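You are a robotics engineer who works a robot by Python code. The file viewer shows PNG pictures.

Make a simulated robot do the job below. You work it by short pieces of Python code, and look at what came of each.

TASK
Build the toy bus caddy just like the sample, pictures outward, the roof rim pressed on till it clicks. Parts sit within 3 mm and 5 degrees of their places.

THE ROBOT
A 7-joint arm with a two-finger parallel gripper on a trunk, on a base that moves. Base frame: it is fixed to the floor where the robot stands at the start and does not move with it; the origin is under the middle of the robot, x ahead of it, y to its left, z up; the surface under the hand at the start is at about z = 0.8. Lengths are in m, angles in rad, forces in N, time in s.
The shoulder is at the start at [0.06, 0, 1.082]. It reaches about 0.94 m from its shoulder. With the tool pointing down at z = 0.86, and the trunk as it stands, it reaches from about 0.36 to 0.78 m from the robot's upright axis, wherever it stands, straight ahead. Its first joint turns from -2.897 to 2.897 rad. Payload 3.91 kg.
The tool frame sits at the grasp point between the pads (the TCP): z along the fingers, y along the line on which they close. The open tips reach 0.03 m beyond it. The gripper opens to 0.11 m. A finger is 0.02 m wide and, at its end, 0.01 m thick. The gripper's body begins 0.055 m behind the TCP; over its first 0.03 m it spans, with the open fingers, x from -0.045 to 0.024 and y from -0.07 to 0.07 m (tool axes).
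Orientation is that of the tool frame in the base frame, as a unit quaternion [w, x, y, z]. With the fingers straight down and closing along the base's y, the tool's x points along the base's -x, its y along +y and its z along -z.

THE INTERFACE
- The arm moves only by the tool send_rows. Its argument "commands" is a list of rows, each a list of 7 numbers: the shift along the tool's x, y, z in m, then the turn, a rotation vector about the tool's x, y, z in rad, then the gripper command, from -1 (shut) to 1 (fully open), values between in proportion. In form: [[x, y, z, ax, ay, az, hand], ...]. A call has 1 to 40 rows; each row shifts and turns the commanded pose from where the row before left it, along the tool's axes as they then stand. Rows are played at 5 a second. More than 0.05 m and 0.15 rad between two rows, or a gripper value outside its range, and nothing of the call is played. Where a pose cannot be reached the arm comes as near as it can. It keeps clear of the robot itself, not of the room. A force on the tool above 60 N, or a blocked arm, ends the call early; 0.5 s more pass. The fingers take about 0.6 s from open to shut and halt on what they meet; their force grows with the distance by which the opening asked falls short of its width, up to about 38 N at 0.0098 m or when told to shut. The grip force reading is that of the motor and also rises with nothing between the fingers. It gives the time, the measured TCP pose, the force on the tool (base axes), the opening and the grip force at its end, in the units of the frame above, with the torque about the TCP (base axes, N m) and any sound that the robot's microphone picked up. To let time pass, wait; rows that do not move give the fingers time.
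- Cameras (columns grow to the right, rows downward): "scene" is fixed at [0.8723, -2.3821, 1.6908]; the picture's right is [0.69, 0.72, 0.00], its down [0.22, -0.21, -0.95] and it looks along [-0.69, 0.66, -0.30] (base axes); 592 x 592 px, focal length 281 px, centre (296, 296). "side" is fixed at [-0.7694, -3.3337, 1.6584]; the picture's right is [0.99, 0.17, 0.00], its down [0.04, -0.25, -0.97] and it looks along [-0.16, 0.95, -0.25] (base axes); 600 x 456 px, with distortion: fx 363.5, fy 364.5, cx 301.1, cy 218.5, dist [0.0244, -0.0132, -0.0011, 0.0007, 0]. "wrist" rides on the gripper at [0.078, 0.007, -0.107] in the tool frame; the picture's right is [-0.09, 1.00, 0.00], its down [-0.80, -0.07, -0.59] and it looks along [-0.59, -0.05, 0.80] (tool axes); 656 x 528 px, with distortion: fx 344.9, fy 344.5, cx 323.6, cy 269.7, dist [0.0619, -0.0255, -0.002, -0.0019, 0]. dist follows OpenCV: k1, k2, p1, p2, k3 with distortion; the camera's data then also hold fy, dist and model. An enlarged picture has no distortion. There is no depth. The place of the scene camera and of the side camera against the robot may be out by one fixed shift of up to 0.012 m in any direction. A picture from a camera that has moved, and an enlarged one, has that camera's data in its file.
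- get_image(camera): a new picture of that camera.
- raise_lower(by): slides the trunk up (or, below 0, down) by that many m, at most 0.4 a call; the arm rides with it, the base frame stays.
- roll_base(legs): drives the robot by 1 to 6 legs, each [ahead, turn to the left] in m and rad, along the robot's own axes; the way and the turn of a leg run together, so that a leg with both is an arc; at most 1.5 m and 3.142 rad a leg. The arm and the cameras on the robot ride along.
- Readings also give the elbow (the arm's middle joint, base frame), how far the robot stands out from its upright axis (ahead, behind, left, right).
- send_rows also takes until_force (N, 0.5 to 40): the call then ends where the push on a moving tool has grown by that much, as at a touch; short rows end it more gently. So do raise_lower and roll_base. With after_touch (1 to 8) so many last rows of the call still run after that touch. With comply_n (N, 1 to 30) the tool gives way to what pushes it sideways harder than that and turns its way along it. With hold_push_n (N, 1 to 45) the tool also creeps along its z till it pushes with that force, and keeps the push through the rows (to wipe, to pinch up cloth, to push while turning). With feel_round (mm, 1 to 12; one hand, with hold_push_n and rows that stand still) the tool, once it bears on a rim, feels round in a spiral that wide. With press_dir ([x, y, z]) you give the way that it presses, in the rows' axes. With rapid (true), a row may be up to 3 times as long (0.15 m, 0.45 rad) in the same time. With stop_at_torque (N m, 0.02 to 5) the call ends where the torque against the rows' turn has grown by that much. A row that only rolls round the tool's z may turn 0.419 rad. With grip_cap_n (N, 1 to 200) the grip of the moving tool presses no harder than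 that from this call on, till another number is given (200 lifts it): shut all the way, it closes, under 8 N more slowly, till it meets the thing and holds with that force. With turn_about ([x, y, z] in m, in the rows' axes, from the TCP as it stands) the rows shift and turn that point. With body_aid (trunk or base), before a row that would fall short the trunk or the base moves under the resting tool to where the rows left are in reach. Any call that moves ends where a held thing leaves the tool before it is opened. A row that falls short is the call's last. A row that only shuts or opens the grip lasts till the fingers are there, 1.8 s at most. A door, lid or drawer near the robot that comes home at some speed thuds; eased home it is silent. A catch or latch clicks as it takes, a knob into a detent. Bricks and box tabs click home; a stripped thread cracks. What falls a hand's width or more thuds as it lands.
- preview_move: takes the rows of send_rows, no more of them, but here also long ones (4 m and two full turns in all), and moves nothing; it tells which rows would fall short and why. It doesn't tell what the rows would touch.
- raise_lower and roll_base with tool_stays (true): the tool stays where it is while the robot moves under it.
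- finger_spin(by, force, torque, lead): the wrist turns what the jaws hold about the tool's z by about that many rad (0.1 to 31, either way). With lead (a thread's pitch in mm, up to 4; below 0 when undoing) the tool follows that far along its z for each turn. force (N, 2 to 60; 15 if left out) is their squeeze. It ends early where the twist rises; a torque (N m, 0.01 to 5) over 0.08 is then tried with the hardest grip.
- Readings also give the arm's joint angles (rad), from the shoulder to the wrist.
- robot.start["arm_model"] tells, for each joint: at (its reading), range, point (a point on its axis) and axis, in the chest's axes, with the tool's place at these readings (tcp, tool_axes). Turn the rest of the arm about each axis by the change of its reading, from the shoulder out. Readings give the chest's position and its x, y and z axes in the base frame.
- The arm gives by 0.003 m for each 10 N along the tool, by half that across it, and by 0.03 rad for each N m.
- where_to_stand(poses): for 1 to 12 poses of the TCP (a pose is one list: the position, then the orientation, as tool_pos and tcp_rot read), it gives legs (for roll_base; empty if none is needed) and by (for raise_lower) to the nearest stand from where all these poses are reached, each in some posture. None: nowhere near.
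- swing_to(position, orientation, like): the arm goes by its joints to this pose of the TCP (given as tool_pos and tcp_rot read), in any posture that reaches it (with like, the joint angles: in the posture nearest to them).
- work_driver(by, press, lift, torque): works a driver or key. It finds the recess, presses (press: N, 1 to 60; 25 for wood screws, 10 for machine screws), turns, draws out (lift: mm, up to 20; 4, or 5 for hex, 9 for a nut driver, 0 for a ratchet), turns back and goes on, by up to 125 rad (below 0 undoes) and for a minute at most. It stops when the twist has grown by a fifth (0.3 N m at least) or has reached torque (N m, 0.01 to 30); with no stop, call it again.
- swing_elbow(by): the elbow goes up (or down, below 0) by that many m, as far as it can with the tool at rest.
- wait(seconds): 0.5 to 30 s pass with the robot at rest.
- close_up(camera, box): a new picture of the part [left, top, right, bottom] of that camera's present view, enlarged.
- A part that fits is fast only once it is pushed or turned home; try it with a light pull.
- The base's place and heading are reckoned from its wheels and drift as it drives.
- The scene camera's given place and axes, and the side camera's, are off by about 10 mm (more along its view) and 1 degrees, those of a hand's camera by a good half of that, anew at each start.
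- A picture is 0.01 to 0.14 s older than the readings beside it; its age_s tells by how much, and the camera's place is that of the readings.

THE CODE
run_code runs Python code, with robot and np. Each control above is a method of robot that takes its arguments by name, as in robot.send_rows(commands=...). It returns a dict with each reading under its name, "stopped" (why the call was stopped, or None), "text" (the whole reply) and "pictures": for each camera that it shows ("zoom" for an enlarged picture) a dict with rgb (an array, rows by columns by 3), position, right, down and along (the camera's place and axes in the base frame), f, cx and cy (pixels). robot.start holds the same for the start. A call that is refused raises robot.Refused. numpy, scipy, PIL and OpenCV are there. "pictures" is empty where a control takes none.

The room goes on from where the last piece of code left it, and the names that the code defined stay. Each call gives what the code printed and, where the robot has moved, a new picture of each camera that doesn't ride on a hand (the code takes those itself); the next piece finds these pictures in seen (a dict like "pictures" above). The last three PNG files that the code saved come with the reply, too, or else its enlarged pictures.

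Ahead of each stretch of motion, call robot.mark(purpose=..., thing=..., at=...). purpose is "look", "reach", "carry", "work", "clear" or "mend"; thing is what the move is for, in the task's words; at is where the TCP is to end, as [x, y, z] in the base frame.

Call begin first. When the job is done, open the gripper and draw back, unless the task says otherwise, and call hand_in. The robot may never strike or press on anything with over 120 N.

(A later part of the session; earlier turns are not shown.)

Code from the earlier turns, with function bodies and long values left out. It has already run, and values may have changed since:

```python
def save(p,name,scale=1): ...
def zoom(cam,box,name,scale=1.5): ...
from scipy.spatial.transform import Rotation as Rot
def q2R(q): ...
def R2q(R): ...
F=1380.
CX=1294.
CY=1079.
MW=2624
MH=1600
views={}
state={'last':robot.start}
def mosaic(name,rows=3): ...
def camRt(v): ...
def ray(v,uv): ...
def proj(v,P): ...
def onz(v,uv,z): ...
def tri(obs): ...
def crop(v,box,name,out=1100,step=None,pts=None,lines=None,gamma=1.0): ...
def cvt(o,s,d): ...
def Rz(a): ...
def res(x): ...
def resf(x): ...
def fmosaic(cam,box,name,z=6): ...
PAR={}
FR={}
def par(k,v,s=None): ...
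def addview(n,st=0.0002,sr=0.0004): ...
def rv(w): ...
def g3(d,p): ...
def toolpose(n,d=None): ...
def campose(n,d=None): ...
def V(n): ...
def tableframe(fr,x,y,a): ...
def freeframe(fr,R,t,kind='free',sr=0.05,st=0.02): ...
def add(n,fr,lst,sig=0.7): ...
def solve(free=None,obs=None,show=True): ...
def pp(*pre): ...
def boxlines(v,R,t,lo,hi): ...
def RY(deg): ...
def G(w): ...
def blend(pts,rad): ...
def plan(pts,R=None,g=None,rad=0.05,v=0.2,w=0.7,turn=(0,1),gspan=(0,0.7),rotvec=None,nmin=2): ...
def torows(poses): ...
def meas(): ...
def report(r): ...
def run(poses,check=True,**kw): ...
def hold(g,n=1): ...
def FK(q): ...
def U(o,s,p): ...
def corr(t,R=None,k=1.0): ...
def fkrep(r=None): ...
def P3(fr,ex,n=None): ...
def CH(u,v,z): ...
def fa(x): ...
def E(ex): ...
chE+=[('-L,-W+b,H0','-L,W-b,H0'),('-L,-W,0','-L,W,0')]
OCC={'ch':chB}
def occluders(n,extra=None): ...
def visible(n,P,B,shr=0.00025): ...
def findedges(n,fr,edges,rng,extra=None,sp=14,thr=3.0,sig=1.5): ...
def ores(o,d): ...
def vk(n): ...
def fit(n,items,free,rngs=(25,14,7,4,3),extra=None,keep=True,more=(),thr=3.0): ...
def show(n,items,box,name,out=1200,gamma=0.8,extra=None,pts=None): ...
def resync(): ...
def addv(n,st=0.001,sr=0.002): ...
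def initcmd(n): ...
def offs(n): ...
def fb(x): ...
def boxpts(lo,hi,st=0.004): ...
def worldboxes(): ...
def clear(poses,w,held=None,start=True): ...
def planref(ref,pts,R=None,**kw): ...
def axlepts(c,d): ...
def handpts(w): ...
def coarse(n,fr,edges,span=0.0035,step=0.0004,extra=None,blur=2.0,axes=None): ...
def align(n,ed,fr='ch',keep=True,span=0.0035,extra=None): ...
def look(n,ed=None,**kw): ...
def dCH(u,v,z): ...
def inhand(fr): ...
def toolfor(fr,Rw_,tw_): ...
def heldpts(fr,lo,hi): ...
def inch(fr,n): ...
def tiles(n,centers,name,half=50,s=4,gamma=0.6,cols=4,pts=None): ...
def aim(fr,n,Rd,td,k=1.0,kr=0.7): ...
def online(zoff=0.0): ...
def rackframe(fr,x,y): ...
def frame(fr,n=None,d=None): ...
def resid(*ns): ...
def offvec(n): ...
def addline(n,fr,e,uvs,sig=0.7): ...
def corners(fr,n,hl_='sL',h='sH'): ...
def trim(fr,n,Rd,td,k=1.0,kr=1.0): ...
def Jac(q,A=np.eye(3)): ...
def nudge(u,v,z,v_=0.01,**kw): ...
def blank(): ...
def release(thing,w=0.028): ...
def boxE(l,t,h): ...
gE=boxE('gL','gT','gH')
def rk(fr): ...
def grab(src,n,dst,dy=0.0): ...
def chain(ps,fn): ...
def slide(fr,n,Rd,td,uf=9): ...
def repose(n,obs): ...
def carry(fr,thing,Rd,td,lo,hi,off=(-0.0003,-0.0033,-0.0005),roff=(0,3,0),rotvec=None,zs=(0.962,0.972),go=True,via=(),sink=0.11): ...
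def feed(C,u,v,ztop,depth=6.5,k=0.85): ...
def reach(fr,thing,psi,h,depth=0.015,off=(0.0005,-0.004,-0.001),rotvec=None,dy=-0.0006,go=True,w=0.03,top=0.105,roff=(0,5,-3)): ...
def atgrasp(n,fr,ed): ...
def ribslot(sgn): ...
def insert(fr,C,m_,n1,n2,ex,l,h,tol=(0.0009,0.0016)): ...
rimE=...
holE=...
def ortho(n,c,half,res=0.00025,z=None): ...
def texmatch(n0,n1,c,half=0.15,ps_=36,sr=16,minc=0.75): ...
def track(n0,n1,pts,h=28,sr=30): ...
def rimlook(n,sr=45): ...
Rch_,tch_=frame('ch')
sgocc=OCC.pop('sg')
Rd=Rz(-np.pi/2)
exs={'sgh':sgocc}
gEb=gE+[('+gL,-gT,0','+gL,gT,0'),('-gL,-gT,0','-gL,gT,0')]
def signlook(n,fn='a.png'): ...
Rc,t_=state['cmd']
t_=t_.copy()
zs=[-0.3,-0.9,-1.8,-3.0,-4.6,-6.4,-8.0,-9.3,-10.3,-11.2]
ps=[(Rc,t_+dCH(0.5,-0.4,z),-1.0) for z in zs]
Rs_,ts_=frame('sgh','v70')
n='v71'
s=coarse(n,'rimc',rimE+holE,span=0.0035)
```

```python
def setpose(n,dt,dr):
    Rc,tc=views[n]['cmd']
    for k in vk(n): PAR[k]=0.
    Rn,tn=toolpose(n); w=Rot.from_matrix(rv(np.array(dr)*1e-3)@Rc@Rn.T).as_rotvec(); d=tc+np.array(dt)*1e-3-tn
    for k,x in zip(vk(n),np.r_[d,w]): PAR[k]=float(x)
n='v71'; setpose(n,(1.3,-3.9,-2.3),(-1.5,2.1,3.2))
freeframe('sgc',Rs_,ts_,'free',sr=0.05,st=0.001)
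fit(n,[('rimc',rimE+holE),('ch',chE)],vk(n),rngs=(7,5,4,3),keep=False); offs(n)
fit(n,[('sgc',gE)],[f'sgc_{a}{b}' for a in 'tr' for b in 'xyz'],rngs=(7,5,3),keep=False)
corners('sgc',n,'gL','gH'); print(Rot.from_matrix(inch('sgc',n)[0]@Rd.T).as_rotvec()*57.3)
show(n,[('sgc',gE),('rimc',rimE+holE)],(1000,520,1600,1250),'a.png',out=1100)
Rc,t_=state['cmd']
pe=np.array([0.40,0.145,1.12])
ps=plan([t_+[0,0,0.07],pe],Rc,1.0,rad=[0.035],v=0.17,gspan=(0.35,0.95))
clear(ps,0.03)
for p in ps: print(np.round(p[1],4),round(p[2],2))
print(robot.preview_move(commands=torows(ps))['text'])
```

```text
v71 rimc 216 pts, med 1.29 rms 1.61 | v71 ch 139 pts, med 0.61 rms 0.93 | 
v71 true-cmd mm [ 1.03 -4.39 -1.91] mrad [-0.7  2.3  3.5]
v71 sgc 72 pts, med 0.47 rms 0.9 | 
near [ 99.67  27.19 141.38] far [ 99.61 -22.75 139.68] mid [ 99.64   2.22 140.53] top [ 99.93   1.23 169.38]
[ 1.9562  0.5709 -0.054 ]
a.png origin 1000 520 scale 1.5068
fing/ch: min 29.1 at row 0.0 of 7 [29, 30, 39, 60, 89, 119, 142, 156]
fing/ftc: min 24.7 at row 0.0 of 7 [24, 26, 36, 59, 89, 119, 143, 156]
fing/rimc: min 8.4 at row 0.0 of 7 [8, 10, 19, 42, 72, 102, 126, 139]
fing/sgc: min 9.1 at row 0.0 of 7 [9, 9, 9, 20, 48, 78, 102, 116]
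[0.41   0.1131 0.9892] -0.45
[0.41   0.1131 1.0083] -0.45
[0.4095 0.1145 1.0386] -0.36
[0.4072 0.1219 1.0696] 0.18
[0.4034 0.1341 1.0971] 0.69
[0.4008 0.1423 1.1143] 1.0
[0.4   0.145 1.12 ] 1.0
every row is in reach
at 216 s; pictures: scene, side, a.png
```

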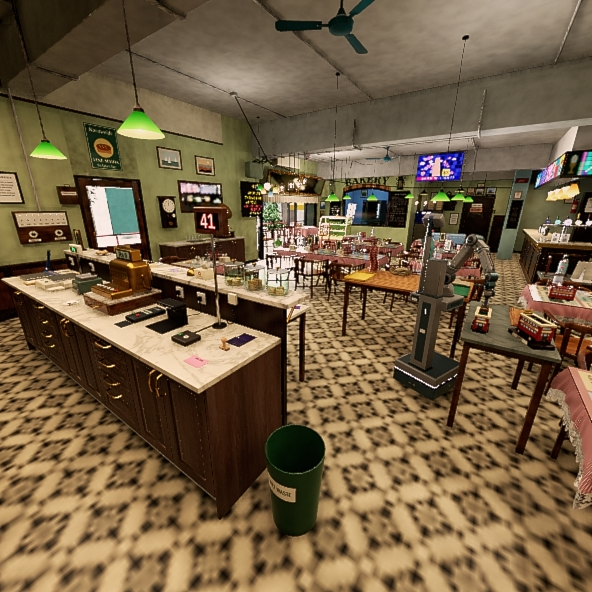

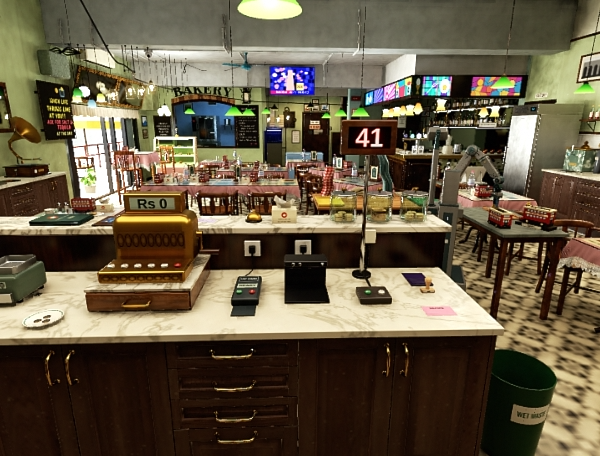

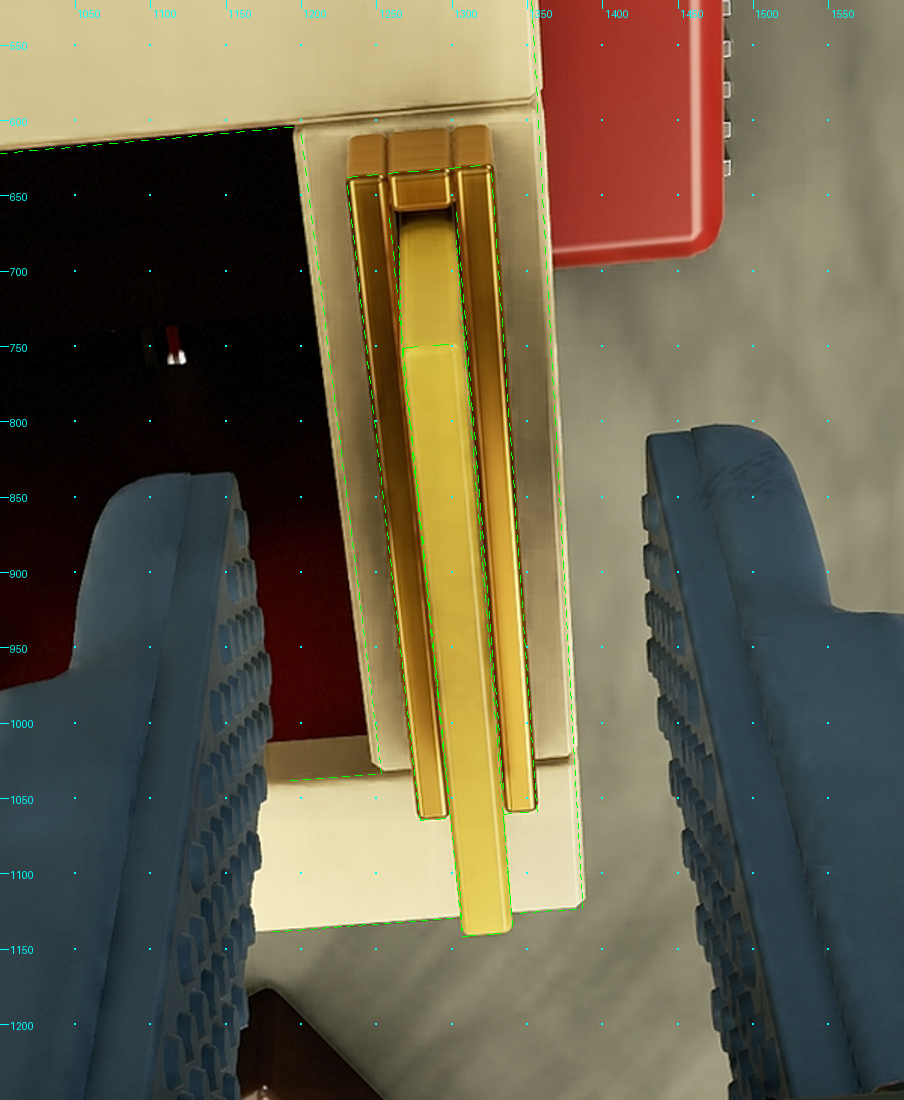

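```python
pe=np.array([0.40,0.205,1.10])
ps=plan([t_+[0,0,0.075],pe],Rc,1.0,rad=[0.035],v=0.17,gspan=(0.4,0.95))
clear(ps,0.03)
for p in ps: print(np.round(p[1],4),round(p[2],2))
pv=robot.preview_move(commands=torows(ps))['text']; print(pv)
if pv.startswith('every row'):
    robot.mark(purpose='clear',thing='toy bus caddy',at=list(map(float,pe)))
    r=run(ps,check=False)
    mosaic('v72'); addv('v72',0.001,0.002)
    crop(views['v72'],(0,0,MW,MH),'a.png',out=1600,gamma=0.75)
    zoom('side',[484,198,564,238],'b.png',2); zoom('scene',[462,290,566,360],'c.png',2)
```

```text
fing/ch: min 29.1 at row 0.0 of 8 [29, 30, 39, 59, 86, 108, 124, 140, 151]
fing/ftc: min 24.7 at row 0.0 of 8 [24, 26, 36, 57, 85, 108, 125, 142, 153]
fing/rimc: min 8.4 at row 0.0 of 8 [8, 10, 19, 40, 68, 91, 108, 125, 136]
fing/sgc: min 9.1 at row 0.0 of 8 [9, 9, 9, 18, 45, 67, 86, 106, 117]
[0.41   0.1131 0.9889] -0.45
[0.41   0.1131 1.0074] -0.45
[0.4098 0.1145 1.0366] -0.45
[0.4082 0.1297 1.0627] -0.19
[0.4053 0.1563 1.0776] 0.29
[0.4024 0.1827 1.0898] 0.75
[0.4006 0.1994 1.0974] 1.0
[0.4   0.205 1.1  ] 1.0
every row is in reach
t 218.1 stop: None | meas [0.4019 0.2015 1.0988] m-c mm [ 1.87 -3.49 -1.19] rot mrad [0.7 3.8 3.2] read-m [-0.07  0.09 -1.31] F [0.1, 0.1, 0.5] T [0.05, 0.0, -0.01] w 0.1101 gf 0.1
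    ["joints allow a turn about the tool's z of: [3.491, -2.443]"]
a.png origin 0 0 scale 0.6098
at 218 s; pictures: scene, side, a.png, b.png, c.png
```

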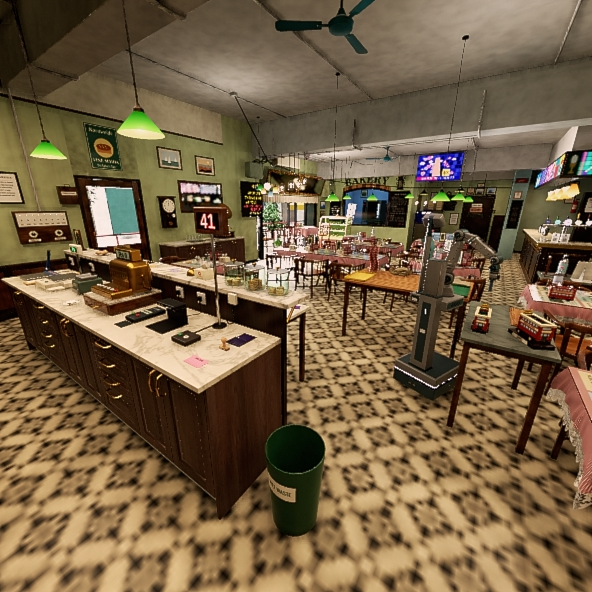

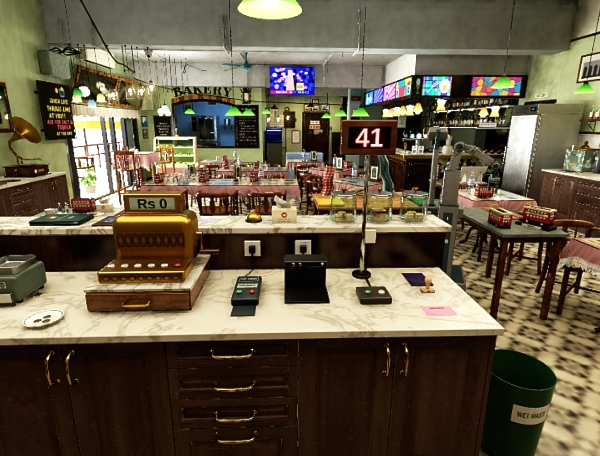

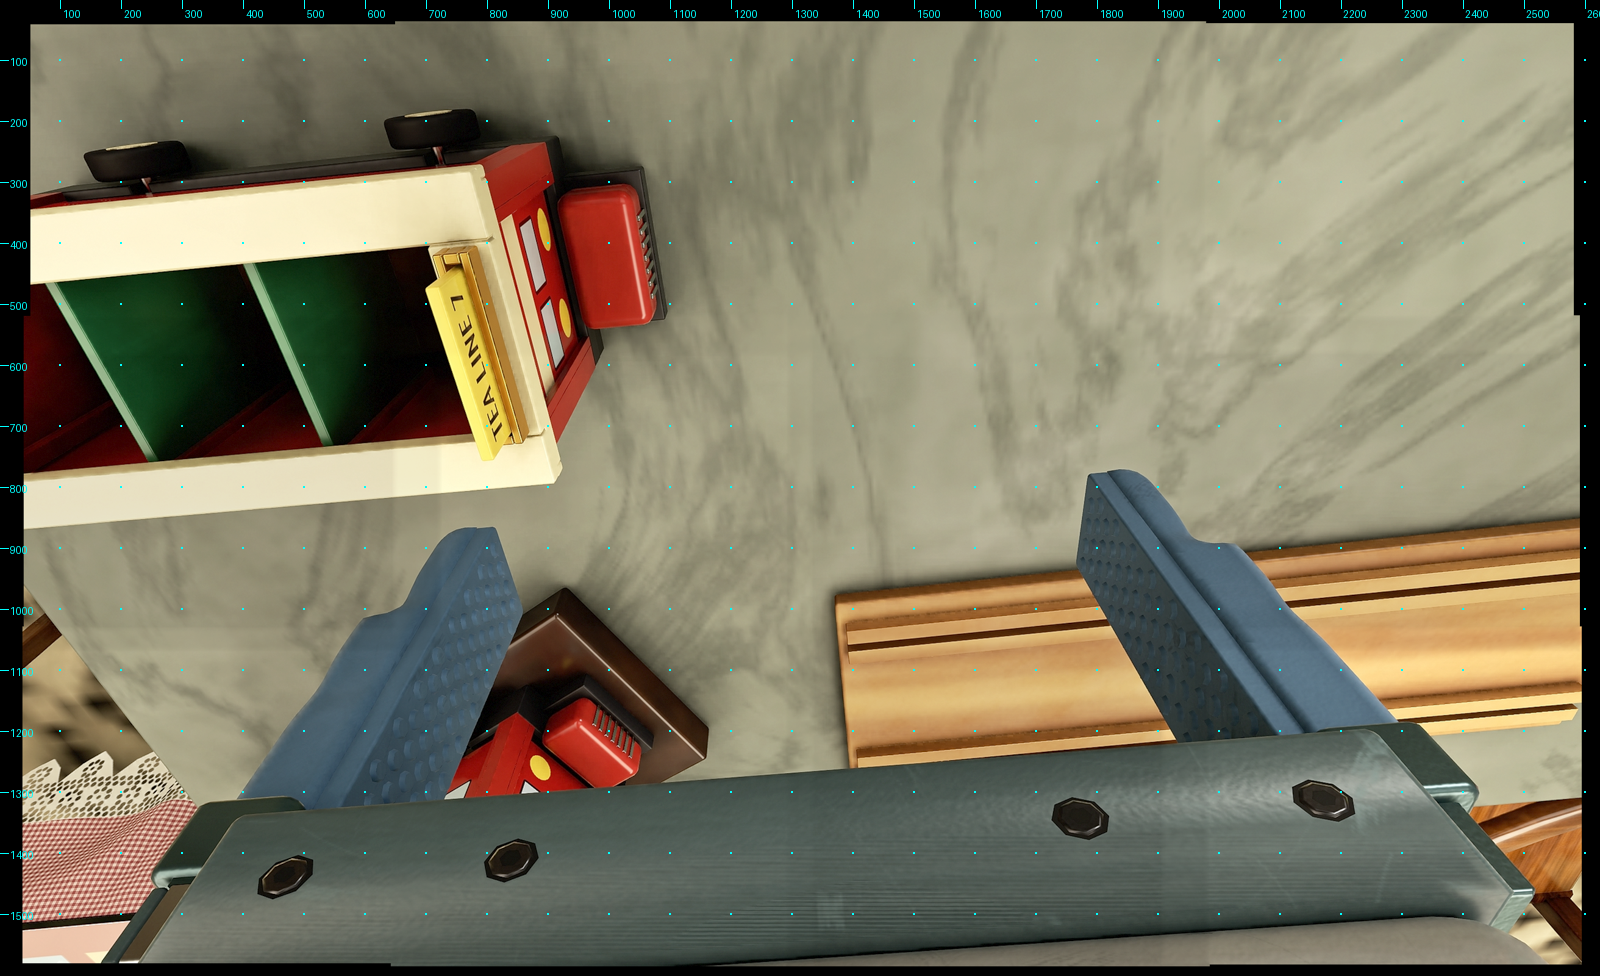

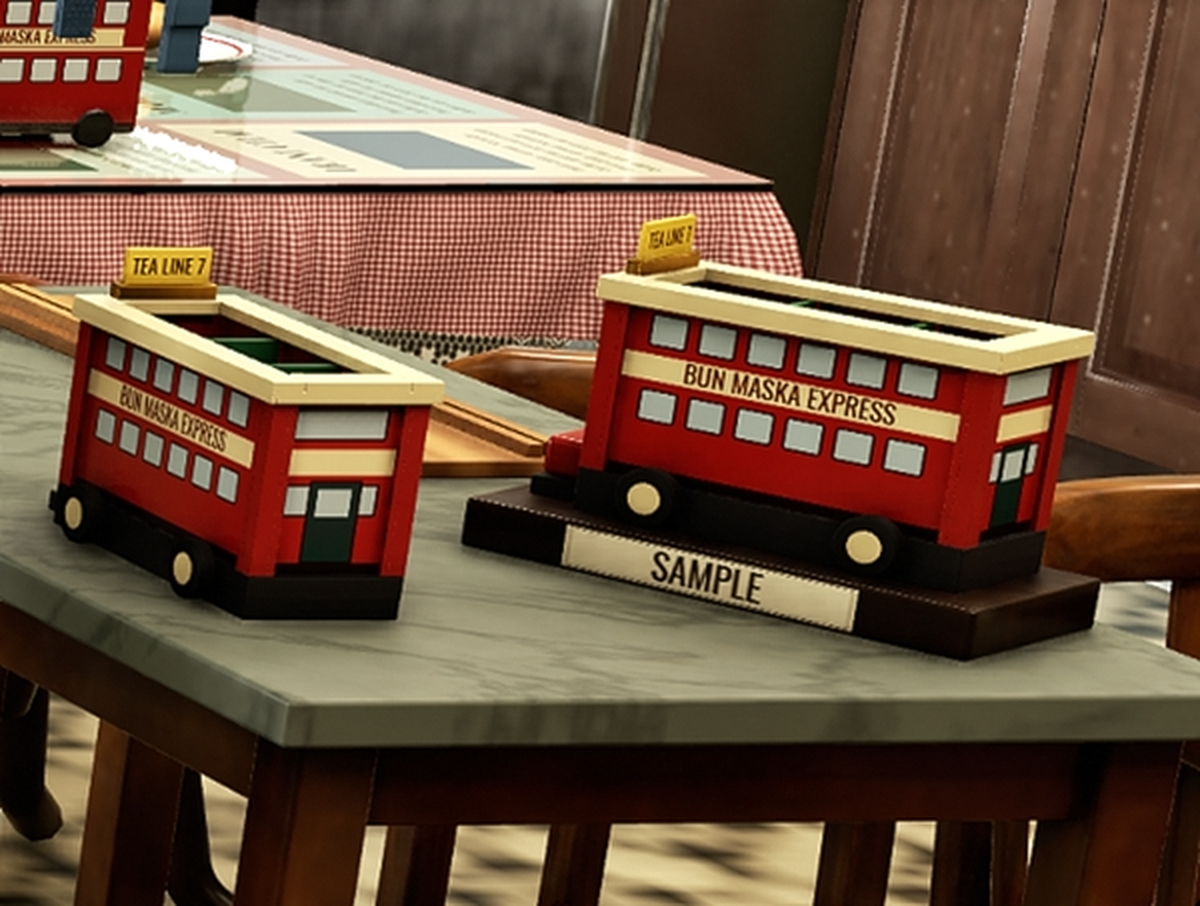

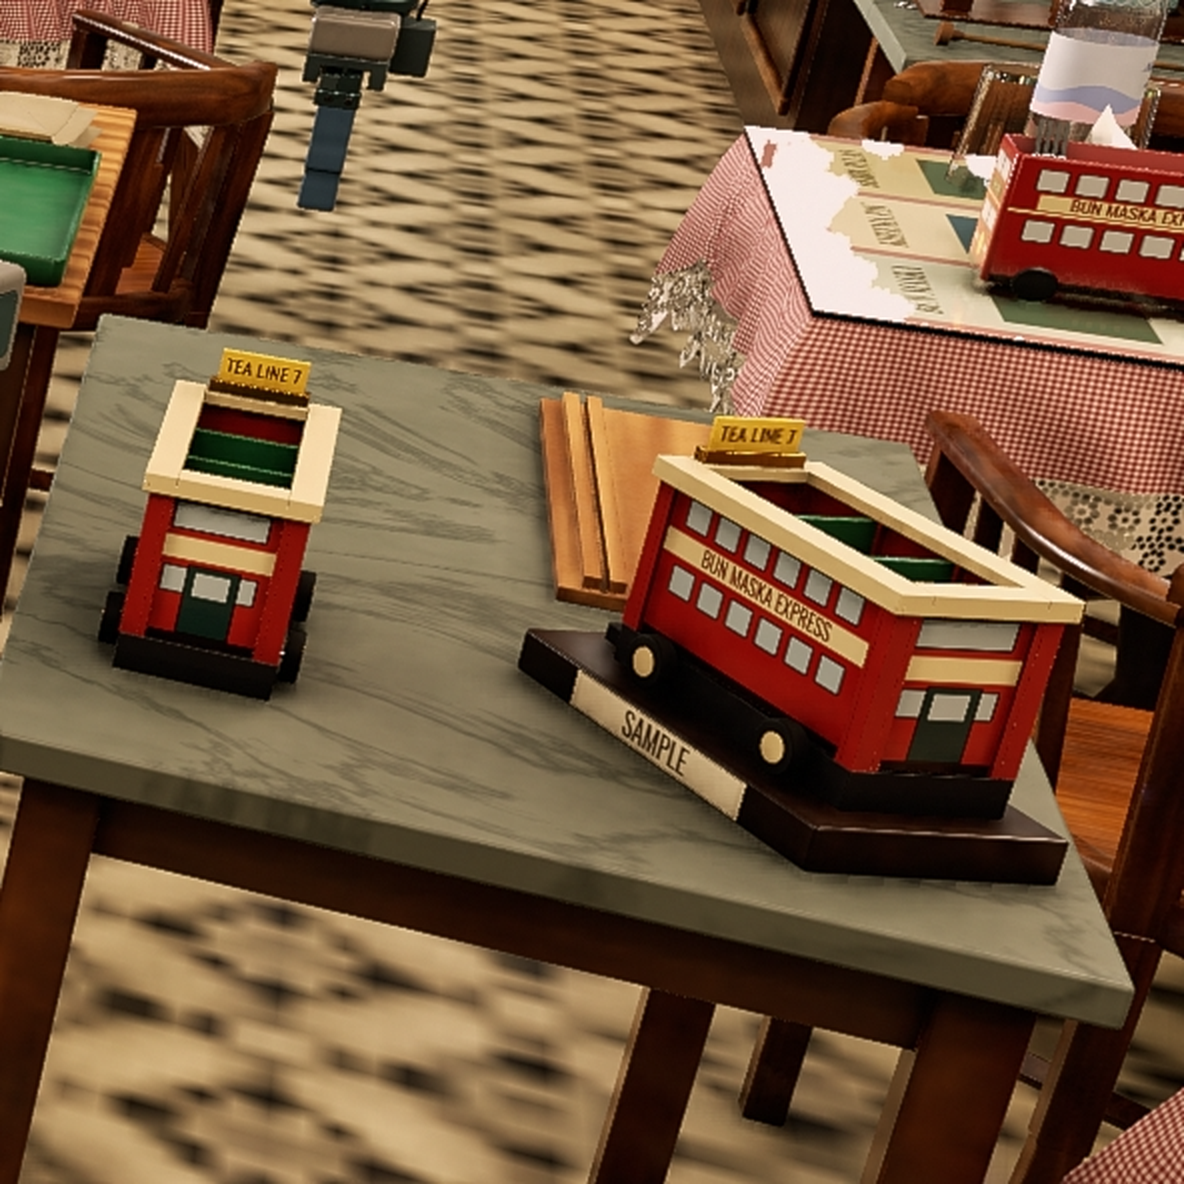

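```python
n='v72'; setpose(n,(1.5,-4.2,-3.0),(0,3.5,3.2))
s=coarse(n,'ch',chE,span=0.0025)
for i,c_ in enumerate('xyz'): PAR[f'{n}_t{c_}']-=float(s[i])
fit(n,[('rimc',rimE+holE),('ch',chE)],vk(n),rngs=(7,5,4,3),keep=False); offs(n)
freeframe('sgc',Rs_,ts_,'free',sr=0.05,st=0.001)
fr_=[f'sgc_{a}{b}' for a in 'tr' for b in 'xyz']
for rg in (5,3,3):
    os_=[findedges(m,'sgc',gE,rg) for m in ('v71','v72')]; solve(fr_,os_)
corners('sgc',n,'gL','gH'); print(Rot.from_matrix(inch('sgc',n)[0]@Rd.T).as_rotvec()*57.3)
show(n,[('sgc',gE),('rimc',rimE+holE),('ch',chE)],(560,150,1160,820),'a.png',out=1300,gamma=0.6)
print([k for k in FR]); print({k:round(PAR[k]*1000,1) for k in PAR if k.startswith(('ax','a1','a2','w'))})
zoom('scene',[466,298,502,334],'b.png',2)
crop(views['v70'],(150,170,1200,480),'c.png',out=1600,gamma=0.45)
```

```text
v72 rimc 150 pts, med 1.12 rms 1.28 | v72 ch 144 pts, med 0.62 rms 0.93 | 
v72 true-cmd mm [ 0.46 -3.23 -4.21] mrad [-1.   2.5  2. ]
v71/sgc:1.61(4.4) v72/sgc:0.95(3.0)
v71/sgc:1.23(2.8) v72/sgc:0.75(1.7)
v71/sgc:1.24(2.9) v72/sgc:0.75(1.6)
near [ 99.63  24.77 137.97] far [ 99.63 -25.19 137.79] mid [ 99.63  -0.21 137.88] top [ 99.85  -0.31 166.75]
[0.2066 0.4386 0.0009]
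a.png origin 560 150 scale 1.9403
['ch', 'pl', 'rim', 'plh', 'plc', 's2', 's1', 'bk', 'ft', 'g1', 'g2', 'sg', 's2h', 's2c', 's1h', 's1c', 'bkh', 'bkc', 'fth', 'ftc', 'g2h', 'g2c', 'g1h', 'g1c', 'rimh', 'rimc', 'sgh', 'sgc']
{}
c.png origin 150 170 scale 1.5238
at 218 s; pictures: a.png, b.png, c.png
```

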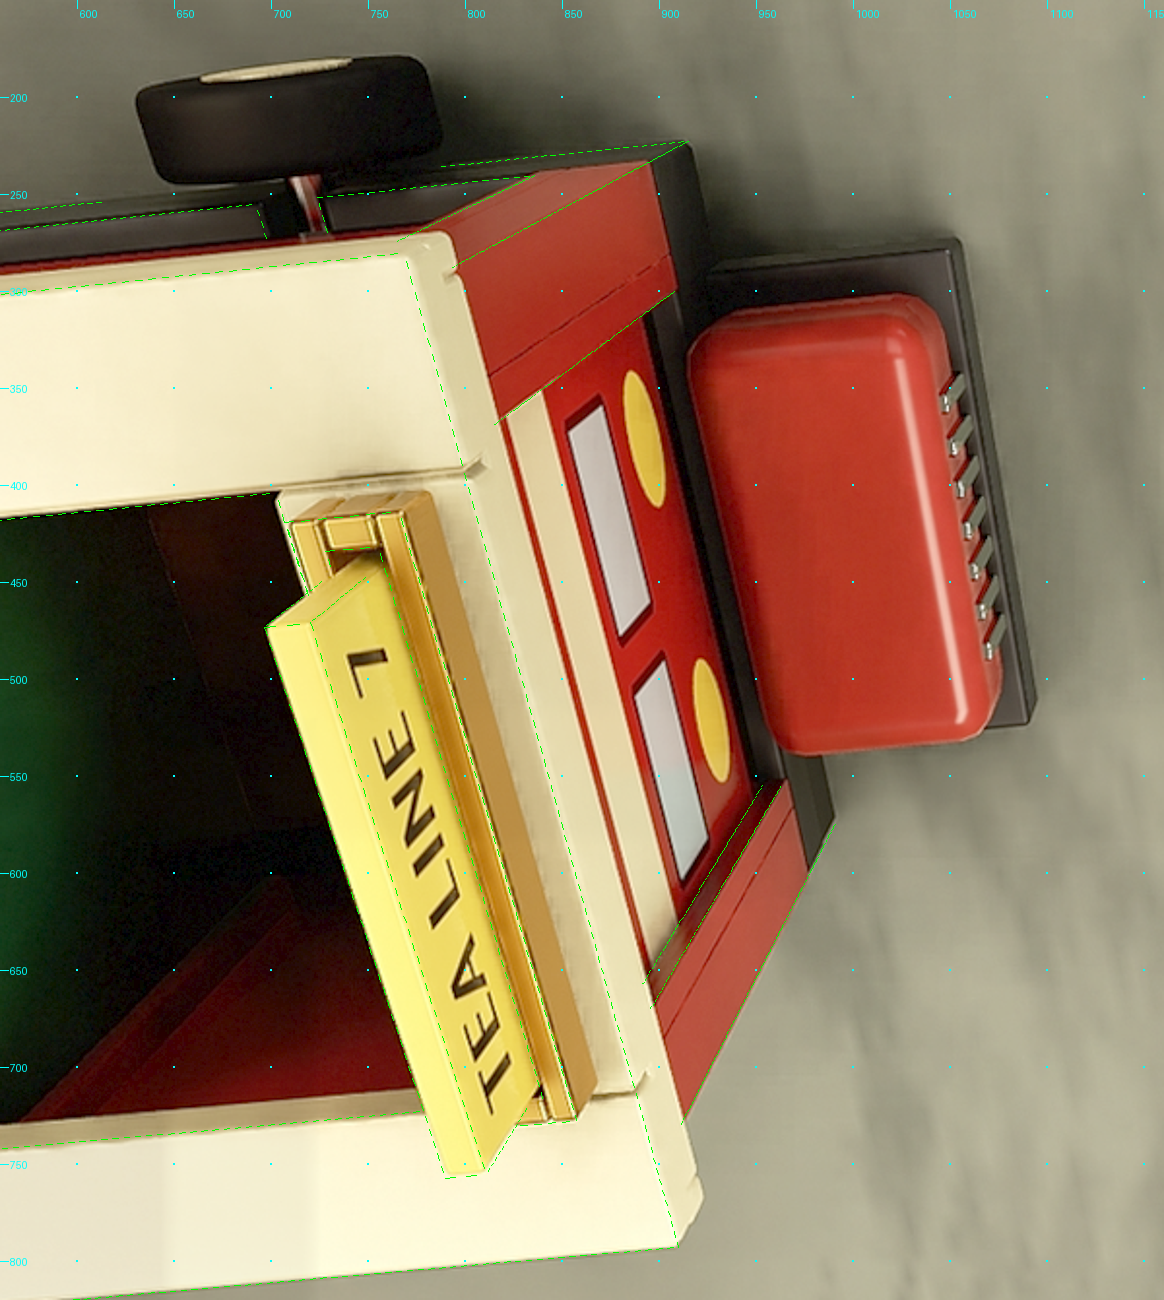

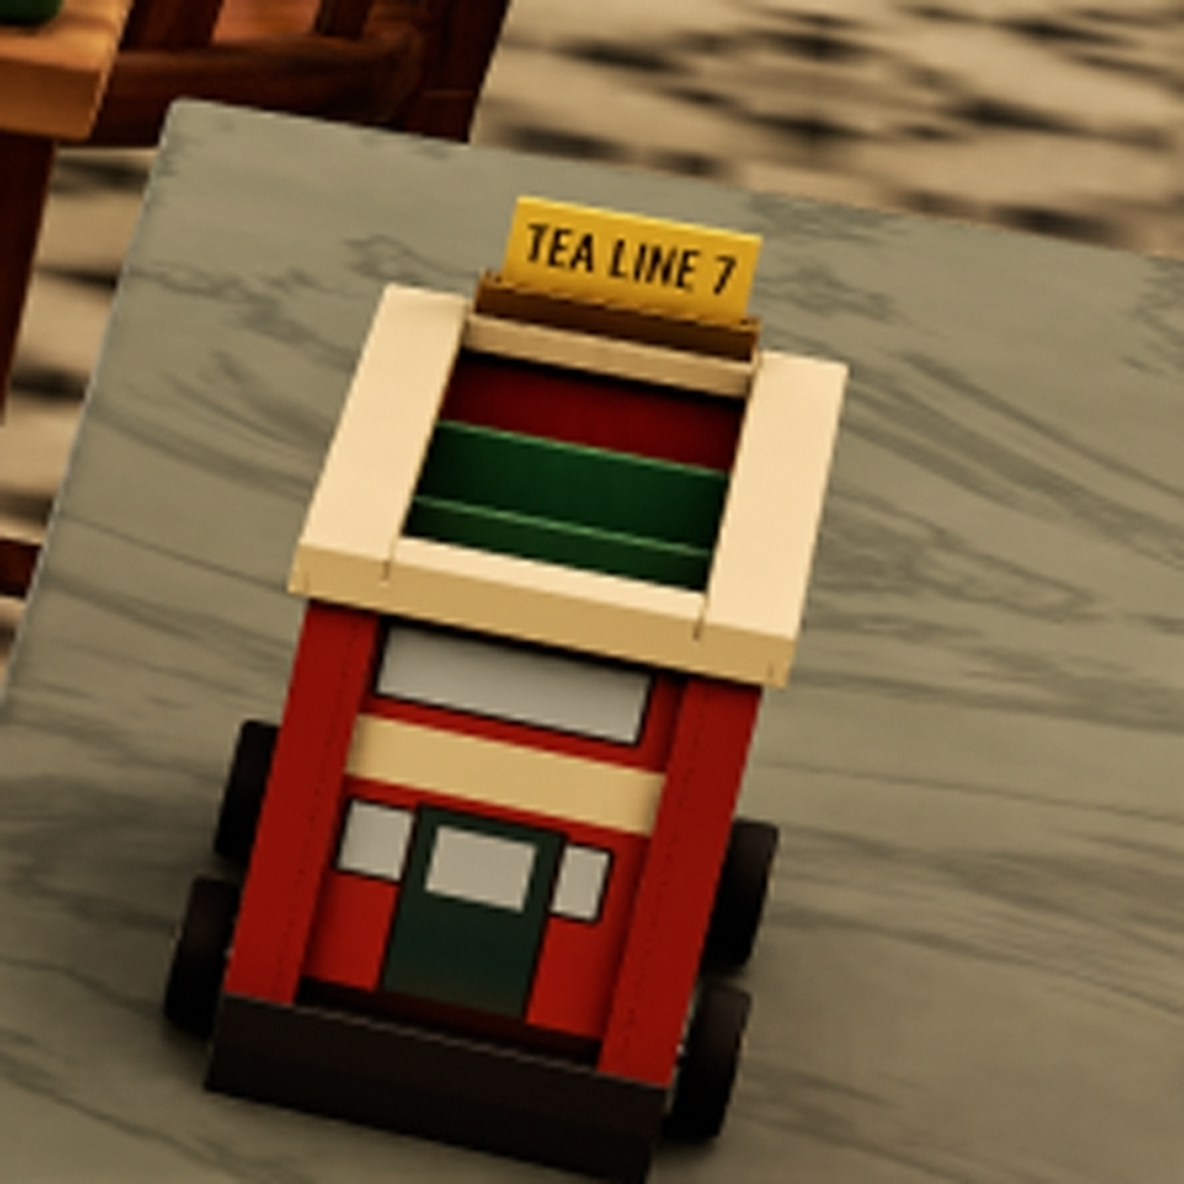

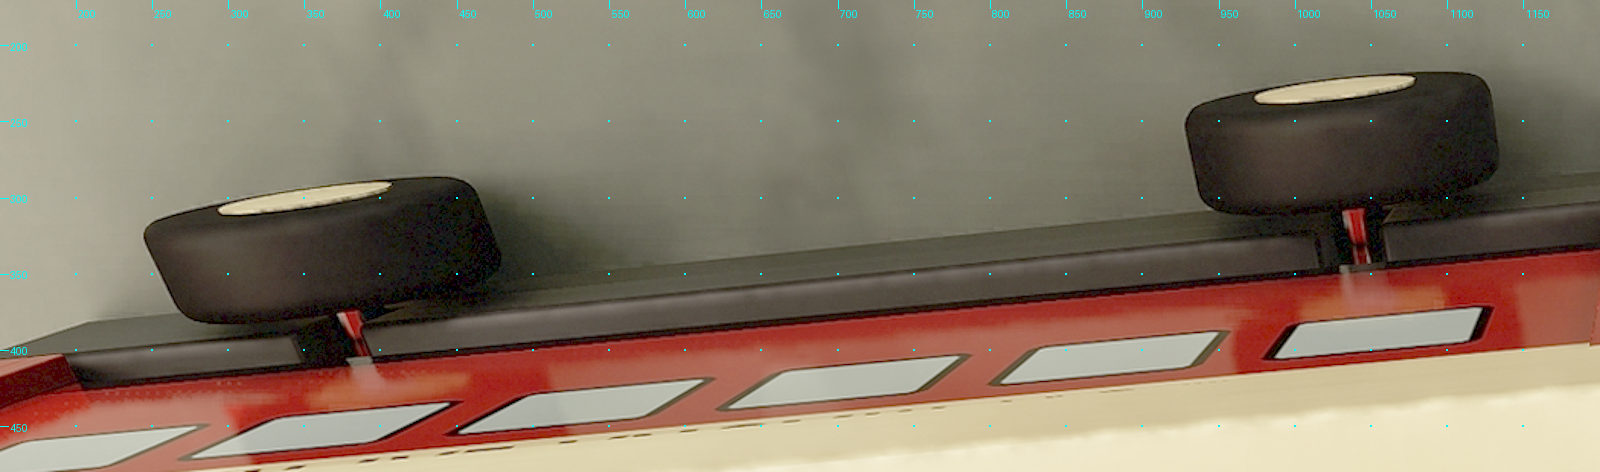

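```python
v=V('v70')
for uv in [(350.5,300),(1026,228)]:
    d=v['along']+v['right']*(uv[0]-CX)/F+v['down']*(uv[1]-CY)/F; P=v['position']+d*(PAR['zt']+0.018-v['position'][2])/d[2]
    print(np.round(Rch_.T@(P-tch_)*1000,1))
print(state['last']['grip_width'],state['last']['tool_pos']); blank()
```

```text
[-59.5  56.3  18. ]
[60.1 56.8 18. ]
0.1101 [0.4018, 0.2016, 1.0975]
at 218 s; pictures: a.png
```

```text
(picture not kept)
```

Request:
hand_in()

```text
Handed in.
```

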